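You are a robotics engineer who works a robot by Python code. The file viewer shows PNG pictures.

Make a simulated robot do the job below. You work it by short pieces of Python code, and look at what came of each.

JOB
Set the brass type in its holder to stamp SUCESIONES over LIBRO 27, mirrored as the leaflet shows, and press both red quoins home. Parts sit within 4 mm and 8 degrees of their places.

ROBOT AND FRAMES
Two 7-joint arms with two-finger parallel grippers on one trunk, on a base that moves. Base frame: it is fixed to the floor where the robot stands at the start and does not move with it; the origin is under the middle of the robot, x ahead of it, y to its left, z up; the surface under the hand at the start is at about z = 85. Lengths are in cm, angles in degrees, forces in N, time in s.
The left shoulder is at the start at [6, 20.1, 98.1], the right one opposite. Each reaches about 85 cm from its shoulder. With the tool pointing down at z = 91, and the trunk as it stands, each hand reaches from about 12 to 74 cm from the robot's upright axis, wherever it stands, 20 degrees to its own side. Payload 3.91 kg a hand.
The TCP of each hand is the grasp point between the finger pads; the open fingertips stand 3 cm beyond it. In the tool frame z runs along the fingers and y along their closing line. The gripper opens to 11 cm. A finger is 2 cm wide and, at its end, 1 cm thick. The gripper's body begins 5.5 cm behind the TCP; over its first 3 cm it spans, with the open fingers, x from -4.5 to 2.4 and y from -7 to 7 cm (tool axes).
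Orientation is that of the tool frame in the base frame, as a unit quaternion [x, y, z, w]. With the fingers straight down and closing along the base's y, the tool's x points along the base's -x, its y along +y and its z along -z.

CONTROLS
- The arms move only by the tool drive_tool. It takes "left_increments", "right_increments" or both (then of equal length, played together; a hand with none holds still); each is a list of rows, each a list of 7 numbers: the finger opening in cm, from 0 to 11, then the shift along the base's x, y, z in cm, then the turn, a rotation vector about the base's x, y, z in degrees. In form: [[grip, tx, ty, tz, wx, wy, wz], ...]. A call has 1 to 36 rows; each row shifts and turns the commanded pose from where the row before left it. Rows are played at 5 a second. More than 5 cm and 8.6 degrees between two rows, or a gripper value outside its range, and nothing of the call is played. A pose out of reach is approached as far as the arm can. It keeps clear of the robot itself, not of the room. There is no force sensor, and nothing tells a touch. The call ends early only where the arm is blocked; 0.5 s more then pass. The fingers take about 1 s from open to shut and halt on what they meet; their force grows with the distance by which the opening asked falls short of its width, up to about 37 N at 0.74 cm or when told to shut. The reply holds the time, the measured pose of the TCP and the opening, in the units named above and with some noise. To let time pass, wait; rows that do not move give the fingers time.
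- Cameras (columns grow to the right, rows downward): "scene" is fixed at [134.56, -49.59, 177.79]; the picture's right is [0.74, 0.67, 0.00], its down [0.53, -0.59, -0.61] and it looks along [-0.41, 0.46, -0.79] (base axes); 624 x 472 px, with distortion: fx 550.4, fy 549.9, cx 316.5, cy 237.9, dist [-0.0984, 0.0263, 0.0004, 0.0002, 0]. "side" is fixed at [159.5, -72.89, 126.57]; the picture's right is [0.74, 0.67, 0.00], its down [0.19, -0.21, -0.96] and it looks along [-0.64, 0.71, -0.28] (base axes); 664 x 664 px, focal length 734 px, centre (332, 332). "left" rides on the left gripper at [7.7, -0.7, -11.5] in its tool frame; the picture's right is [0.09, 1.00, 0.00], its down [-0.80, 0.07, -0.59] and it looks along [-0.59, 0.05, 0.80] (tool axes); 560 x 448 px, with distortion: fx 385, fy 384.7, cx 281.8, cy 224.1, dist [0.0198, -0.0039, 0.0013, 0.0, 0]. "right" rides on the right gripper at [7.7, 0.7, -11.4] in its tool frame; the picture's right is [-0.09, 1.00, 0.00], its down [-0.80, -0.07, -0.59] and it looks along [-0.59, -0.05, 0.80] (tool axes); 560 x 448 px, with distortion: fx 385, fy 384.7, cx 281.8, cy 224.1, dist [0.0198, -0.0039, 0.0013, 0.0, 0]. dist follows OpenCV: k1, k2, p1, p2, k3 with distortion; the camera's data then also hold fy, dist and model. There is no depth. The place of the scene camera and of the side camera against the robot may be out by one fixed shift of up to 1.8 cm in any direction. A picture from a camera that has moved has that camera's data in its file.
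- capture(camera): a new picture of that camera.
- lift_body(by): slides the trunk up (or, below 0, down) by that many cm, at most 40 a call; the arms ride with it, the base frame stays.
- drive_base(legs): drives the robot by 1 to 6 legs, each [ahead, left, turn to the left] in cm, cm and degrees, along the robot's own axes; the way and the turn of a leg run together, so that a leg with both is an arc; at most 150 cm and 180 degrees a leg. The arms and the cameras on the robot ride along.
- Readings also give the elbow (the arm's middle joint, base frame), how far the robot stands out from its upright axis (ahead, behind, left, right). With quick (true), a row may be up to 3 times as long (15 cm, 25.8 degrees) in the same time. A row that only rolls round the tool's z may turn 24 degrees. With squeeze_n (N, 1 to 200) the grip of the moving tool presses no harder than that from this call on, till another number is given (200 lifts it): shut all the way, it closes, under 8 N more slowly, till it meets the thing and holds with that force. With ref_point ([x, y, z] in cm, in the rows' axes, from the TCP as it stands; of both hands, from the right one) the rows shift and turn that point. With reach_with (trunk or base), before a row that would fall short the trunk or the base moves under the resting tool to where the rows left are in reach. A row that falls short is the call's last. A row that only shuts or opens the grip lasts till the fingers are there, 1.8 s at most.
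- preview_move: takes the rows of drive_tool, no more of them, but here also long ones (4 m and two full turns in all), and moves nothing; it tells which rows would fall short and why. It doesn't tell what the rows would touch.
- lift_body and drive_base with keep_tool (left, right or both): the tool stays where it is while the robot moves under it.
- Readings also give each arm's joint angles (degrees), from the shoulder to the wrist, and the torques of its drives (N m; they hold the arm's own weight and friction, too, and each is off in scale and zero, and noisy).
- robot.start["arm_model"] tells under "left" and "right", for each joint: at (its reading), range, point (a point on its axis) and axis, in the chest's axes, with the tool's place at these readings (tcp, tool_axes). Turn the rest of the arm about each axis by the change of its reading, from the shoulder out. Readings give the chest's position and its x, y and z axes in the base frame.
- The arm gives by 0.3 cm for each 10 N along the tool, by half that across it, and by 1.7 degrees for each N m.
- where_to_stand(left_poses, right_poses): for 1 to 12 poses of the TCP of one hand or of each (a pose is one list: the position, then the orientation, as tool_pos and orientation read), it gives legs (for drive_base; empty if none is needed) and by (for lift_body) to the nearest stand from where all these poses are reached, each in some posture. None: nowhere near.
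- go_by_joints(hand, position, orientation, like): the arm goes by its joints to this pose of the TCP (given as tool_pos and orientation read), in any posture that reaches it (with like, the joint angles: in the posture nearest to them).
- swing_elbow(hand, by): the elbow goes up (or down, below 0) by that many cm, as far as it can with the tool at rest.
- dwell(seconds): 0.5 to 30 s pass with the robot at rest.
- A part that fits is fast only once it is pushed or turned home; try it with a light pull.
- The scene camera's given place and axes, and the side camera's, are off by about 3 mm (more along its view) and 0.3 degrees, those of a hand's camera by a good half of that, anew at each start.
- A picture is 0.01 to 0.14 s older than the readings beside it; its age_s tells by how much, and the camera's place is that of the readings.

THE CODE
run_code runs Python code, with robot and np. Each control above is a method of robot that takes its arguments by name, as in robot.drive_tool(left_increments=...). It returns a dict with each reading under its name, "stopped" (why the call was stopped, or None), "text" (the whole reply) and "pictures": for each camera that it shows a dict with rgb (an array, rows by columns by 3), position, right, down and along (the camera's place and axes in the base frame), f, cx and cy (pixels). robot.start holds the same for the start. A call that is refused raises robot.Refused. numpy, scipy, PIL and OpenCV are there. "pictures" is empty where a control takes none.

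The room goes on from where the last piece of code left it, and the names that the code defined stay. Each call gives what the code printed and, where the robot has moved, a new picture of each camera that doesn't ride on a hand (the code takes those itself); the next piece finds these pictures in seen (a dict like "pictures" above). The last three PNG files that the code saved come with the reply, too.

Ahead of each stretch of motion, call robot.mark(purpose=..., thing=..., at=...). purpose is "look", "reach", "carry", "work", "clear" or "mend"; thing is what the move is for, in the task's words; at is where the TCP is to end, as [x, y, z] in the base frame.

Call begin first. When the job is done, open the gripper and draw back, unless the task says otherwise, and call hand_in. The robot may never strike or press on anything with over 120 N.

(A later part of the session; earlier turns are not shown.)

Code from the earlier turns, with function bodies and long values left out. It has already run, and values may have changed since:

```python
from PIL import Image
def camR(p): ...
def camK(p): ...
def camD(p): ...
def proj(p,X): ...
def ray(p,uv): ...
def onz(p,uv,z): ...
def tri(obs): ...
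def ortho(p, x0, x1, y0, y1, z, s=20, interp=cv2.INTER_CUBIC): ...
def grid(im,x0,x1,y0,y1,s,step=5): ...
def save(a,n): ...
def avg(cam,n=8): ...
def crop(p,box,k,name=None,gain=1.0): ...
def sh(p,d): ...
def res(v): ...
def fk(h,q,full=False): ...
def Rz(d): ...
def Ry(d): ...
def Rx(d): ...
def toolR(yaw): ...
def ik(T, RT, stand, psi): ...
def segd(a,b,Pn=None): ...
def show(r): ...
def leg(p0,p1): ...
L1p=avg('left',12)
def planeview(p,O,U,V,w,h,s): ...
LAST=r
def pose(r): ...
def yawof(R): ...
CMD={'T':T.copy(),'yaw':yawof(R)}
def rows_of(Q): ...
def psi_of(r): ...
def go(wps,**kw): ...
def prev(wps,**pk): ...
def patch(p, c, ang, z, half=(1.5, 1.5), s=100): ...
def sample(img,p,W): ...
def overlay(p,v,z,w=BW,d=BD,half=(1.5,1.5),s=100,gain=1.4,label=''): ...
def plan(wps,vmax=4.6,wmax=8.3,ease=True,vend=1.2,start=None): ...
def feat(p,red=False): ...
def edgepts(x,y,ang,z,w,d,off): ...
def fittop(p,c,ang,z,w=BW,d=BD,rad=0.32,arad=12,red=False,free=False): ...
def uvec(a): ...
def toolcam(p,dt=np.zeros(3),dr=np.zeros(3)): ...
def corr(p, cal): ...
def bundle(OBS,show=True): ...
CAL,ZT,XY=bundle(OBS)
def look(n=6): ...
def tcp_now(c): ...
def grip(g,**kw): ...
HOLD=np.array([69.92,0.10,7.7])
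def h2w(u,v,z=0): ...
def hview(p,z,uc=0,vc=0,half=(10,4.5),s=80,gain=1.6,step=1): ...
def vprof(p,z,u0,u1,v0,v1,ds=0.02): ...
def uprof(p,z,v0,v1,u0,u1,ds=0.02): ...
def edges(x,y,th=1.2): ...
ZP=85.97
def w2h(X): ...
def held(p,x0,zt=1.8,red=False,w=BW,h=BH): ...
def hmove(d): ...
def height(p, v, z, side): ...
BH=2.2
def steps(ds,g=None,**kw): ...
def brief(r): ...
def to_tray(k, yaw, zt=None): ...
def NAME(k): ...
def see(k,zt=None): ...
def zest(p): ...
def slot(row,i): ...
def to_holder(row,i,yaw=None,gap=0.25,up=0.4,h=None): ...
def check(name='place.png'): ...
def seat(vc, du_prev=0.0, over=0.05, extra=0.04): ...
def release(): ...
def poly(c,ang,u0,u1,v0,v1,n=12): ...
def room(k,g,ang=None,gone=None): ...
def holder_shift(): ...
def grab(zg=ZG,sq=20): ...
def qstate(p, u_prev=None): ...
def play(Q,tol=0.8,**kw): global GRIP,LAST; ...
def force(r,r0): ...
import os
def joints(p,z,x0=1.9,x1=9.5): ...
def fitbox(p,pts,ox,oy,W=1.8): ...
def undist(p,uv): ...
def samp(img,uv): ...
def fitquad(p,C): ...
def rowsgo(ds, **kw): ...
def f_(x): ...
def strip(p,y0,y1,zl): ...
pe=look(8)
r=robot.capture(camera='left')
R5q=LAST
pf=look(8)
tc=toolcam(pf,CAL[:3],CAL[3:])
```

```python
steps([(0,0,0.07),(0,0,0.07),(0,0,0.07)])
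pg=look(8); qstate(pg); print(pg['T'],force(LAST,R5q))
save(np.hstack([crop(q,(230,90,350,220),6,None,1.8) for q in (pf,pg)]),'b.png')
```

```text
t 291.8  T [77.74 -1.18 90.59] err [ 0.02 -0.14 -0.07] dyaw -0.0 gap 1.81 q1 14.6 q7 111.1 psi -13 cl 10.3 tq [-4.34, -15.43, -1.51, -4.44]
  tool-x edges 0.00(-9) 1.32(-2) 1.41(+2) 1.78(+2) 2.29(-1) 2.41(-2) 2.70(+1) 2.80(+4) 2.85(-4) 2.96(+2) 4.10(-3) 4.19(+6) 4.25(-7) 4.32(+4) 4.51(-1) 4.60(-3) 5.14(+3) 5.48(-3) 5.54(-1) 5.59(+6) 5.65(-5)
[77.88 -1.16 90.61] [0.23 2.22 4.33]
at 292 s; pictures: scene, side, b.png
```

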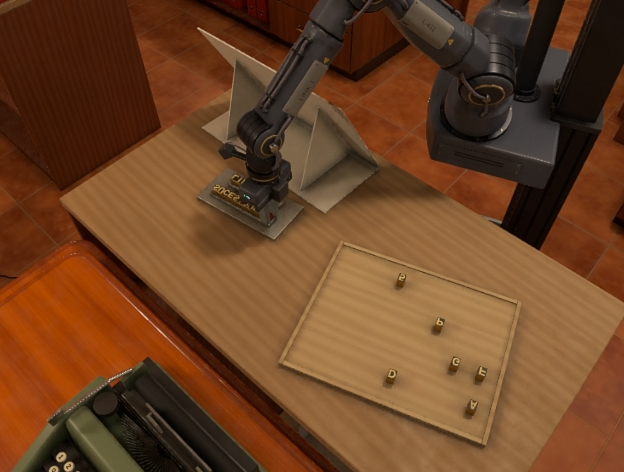

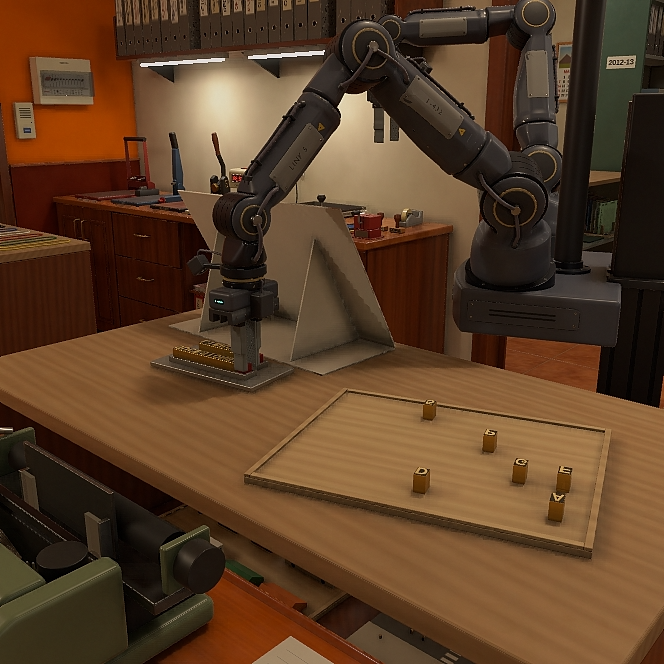

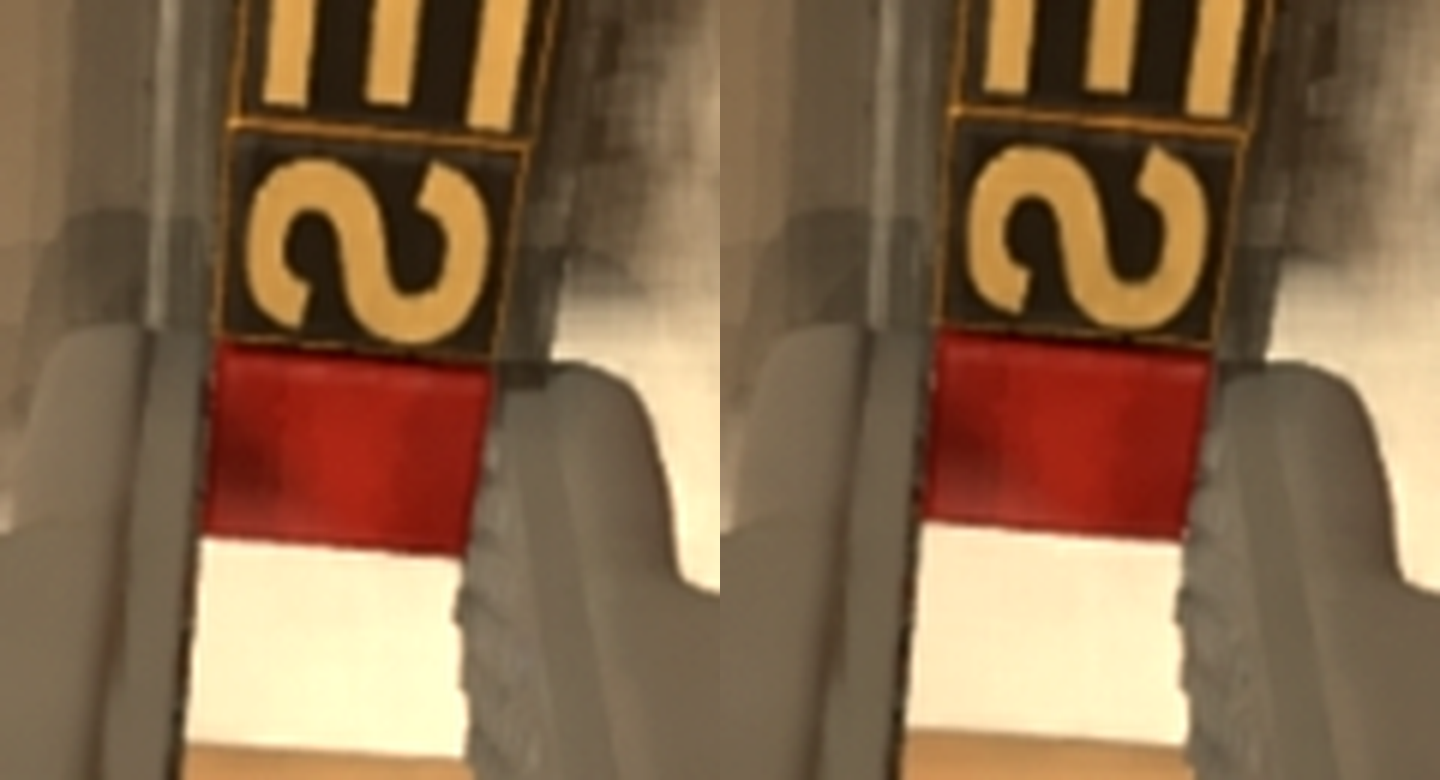

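```python
T=CMD['T'].copy(); y=CMD['yaw']; end=np.array([85.0,-1.5,104.0])
robot.mark(purpose='clear',thing='red quoin',at=[float(x) for x in end])
grip(2.8,squeeze_n=200)
ph=look(6); qstate(ph)
w=[(T+[0.1,0,2.4],y,2.8),(T+[1.8,-0.1,7.0],y,6.0),(end,y,11.0)]
txt=prev(w); print(txt[:100]); assert 'every row' in txt
go(w)
sd=avg('side',16); sc=avg('scene',16); pl=look(6)
save(np.hstack([crop(sc,(190,160,310,245),7,None,1.6),crop(sd,(145,318,300,403),7,None,1.6)]),'a.png')
save(np.hstack([ph['rgb'],pl['rgb']]),'b.png')
```

```text
t 293.3  T [77.76 -1.21 90.62] err [ 0.04 -0.17 -0.04] dyaw -0.0 gap 2.82 q1 14.6 q7 111.1 psi -12 cl 10.4 tq [-3.63, -13.65, -0.77, -4.23]
  tool-x edges 0.04(-8) 1.38(-2) 1.46(+1) 1.54(-2) 1.83(+1) 2.25(-1) 2.37(-2) 2.84(+5) 2.90(-4) 4.22(+8) 4.28(-6) 4.36(+1) 4.60(-1) 5.18(+2) 5.62(+6) 5.68(-6)
every row is in reach
t 295.1  T [ 85.14  -1.65 103.93] err [ 0.14 -0.15 -0.07] dyaw -0.0 gap 10.97 q1 8.0 q7 109.2 psi -7 cl 18.9 tq [-2.7, -9.14, -0.53, -5.35]
at 295 s; pictures: scene, side, a.png, b.png
```

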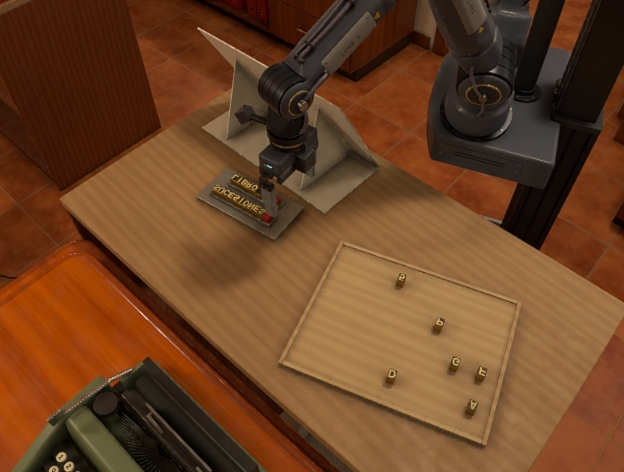

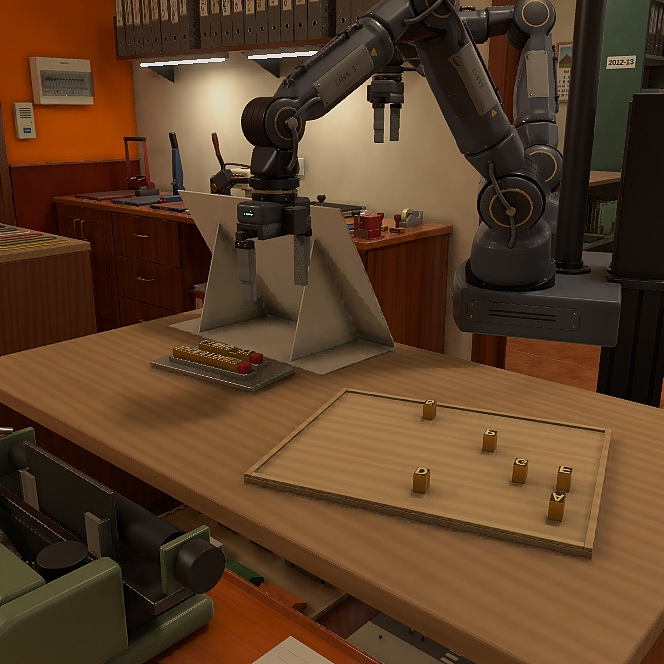

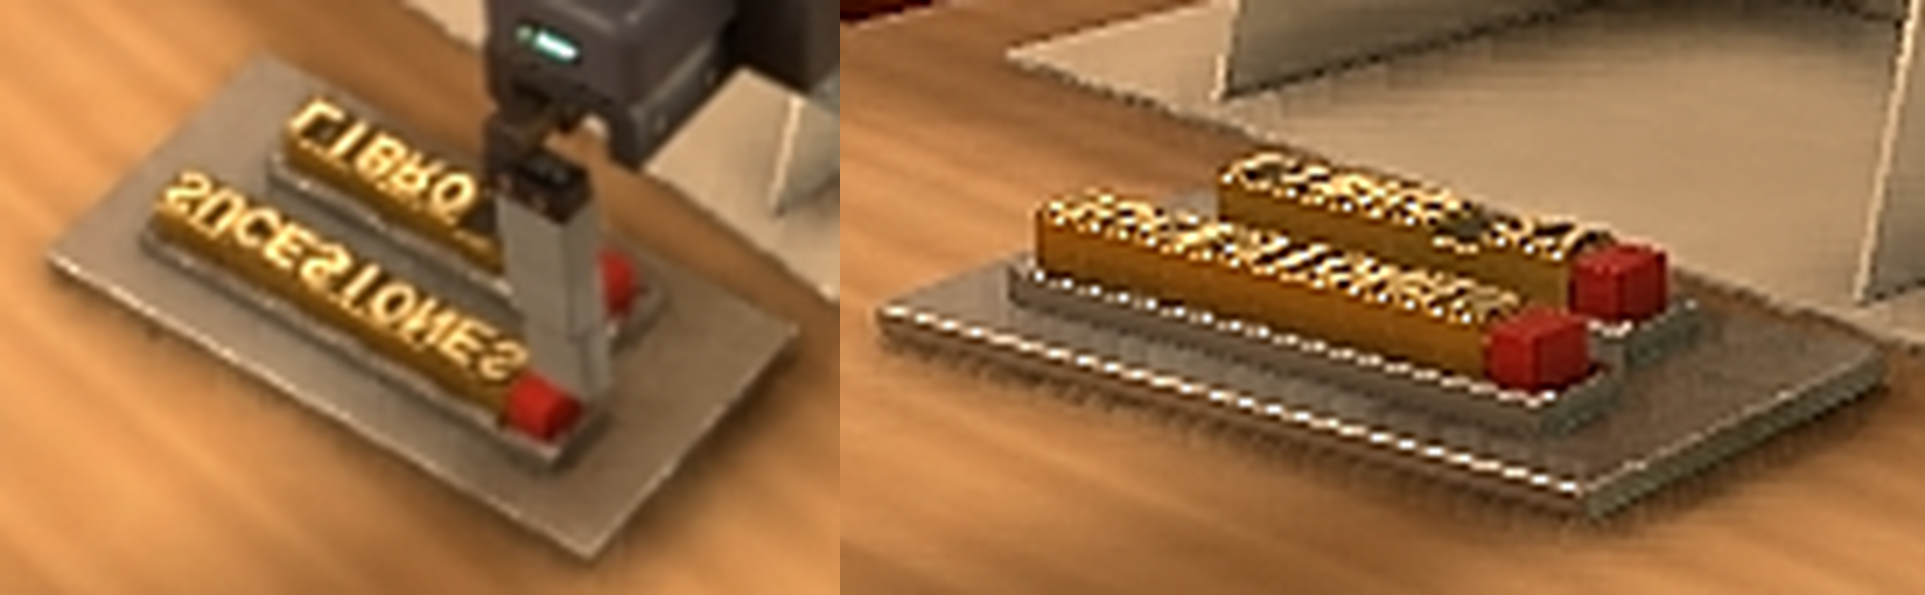

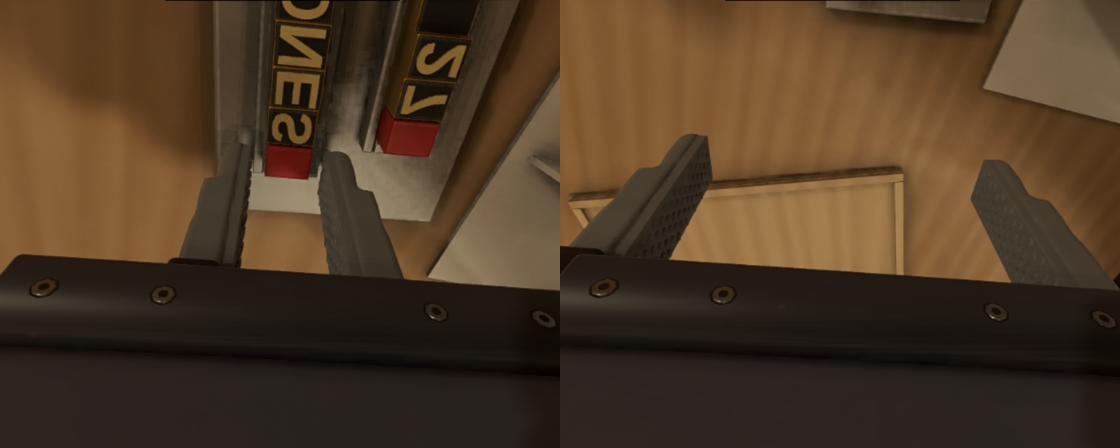

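```python
import json,glob
fs=sorted(glob.glob('pics/*_left.json'),key=lambda s:int(os.path.basename(s).split('_')[0])); print(len(fs),json.load(open(fs[-1])))
cands=[]
for fn in fs:
    j=json.load(open(fn))
    if 'position' not in j: continue
    c=w2h(np.array(j['position'],float))
    if abs(c[1])<5 and -20<c[0]<20 and c[2]<106: cands.append((fn,j,c))
print(len(cands))
def load(fn,j):
    p=dict(L1p); p.update({k:np.array(j[k],float) for k in('position','right','down','along')}); p['rgb']=np.array(Image.open(fn[:-5]+'.png').convert('RGB')); return corr(p,CAL)
rows=[]
for row,n in((0,11),(1,9)):
    tiles=[]
    for i in range(n):
        u,v=slot(row,i); best=None
        for fn,j,c in cands:
            if abs(c[1]-v)>1.6: continue
            sx=np.sign(np.array(j['along'])@uvec(HOLD[2])[:2] if len(j['along'])==2 else np.array(j['along'])[:2]@uvec(HOLD[2])[:2])
            dx=(u-c[0])*sx
            if 2.6<dx<7.9: best=(fn,j)
        t=patch(load(*best),h2w(u,v)[:2],HOLD[2],ZP+BH,(0.8,1.15),85) if best else np.zeros_like(tiles[0])
        tiles.append(np.clip(t*1.5,0,255).astype(np.uint8))
    im=np.hstack(tiles)[::-1,::-1]; rows.append(np.pad(im,((4,4),((11-n)*68,(11-n)*68),(0,0))))
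m=np.vstack(rows); save(np.vstack([m,m[:,::-1]]),'a.png')
```

```text
871 {'position': [77.7, -3.24, 115.45], 'right': [-0.2201, 0.9754, 0.0006], 'down': [0.7866, 0.1771, 0.5915], 'along': [0.5769, 0.1307, -0.8063], 'f': 385.0, 'cx': 281.8, 'cy': 224.1, 'fy': 384.7, 'dist': [0.0198, -0.0039, 0.0013, 0.0, 0], 'model': 'radial', 'age_s': 0.04}
573
at 295 s; pictures: a.png
```

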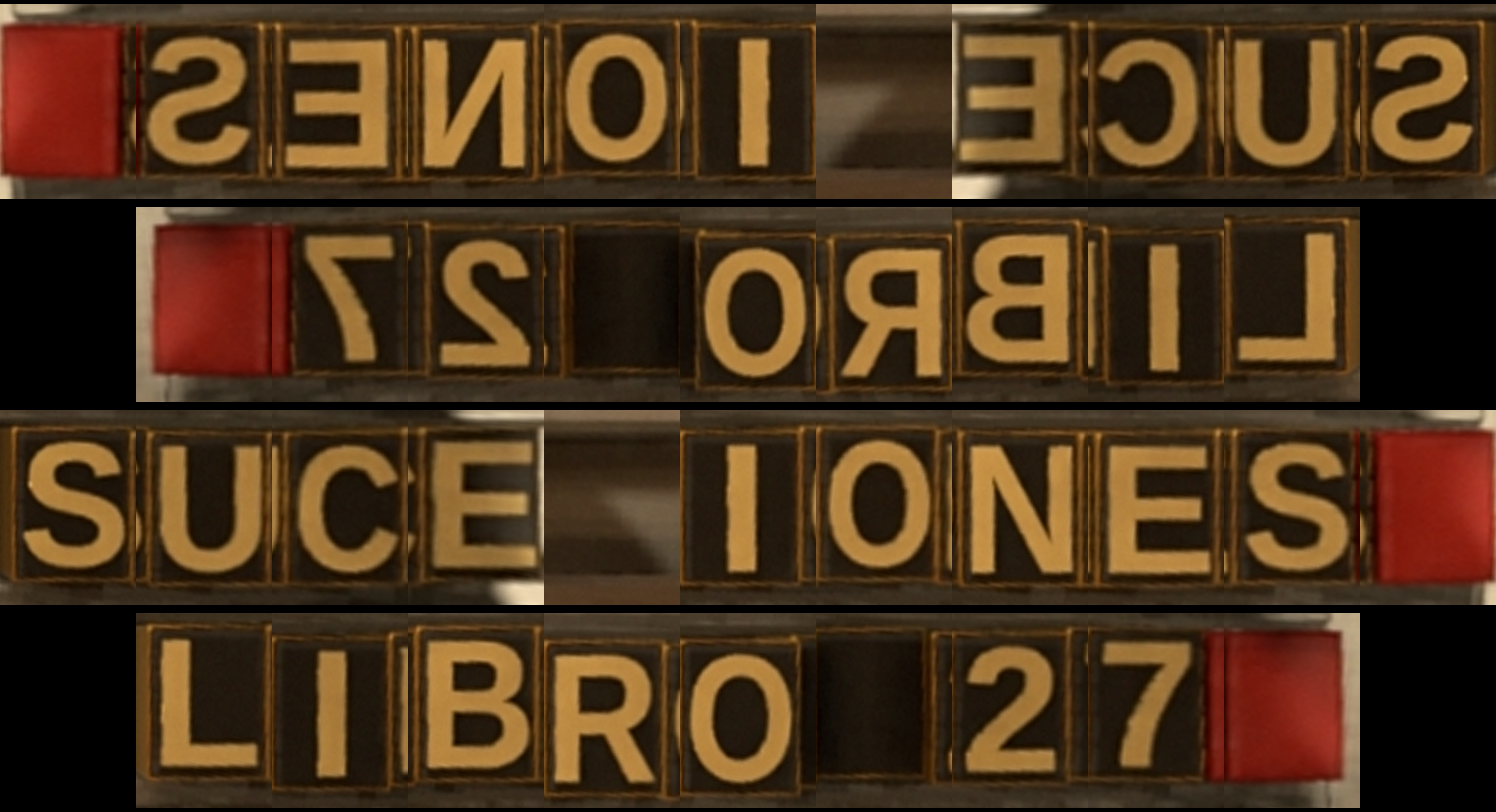

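```python
u,v=slot(0,4); L=[]
for fn,j,c in cands:
    if abs(c[1]-v)>1.6: continue
    sx=np.sign(np.array(j['along'])[:2]@uvec(HOLD[2])[:2]); dx=(u-c[0])*sx
    if 1.5<dx<11.5: L.append((fn,j,dx))
sel=L[::max(1,len(L)//14)][:15]; print([(os.path.basename(s[0]),round(s[2],1)) for s in sel])
T_=[np.clip(patch(load(fn,j),h2w(u,v)[:2],HOLD[2],ZP+BH,(1.6,1.15),85)*1.5,0,255).astype(np.uint8)[::-1] for fn,j,dx in sel]
T_+=[np.zeros_like(T_[0])]*(15-len(T_)); save(np.vstack([np.hstack(T_[i:i+5]) for i in(0,5,10)]),'a.png')
```

```text
[('236_left.json', np.float64(4.2)), ('248_left.json', np.float64(4.2)), ('259_left.json', np.float64(4.0)), ('288_left.json', np.float64(10.1)), ('299_left.json', np.float64(10.2)), ('326_left.json', np.float64(8.1)), ('339_left.json', np.float64(8.8)), ('366_left.json', np.float64(8.5)), ('378_left.json', np.float64(8.2)), ('412_left.json', np.float64(10.1)), ('424_left.json', np.float64(9.7)), ('452_left.json', np.float64(11.2)), ('464_left.json', np.float64(11.1)), ('475_left.json', np.float64(11.1)), ('555_left.json', np.float64(2.0))]
at 295 s; pictures: a.png
```

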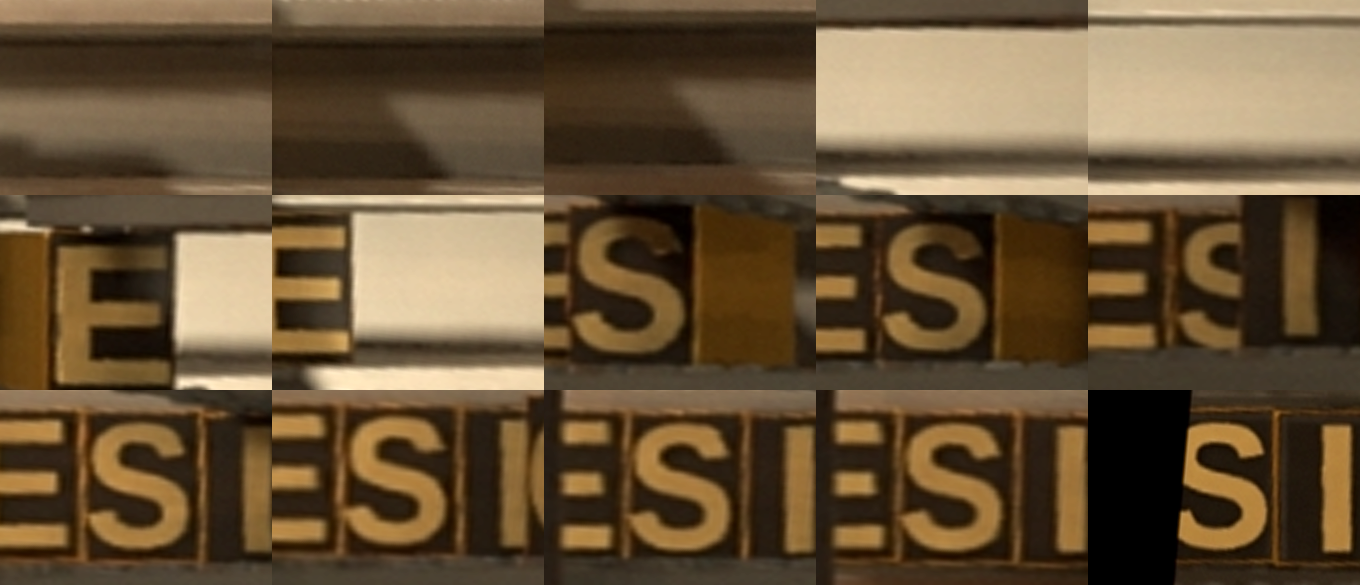

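Request:
hand_in()

```text
Handed in.
```

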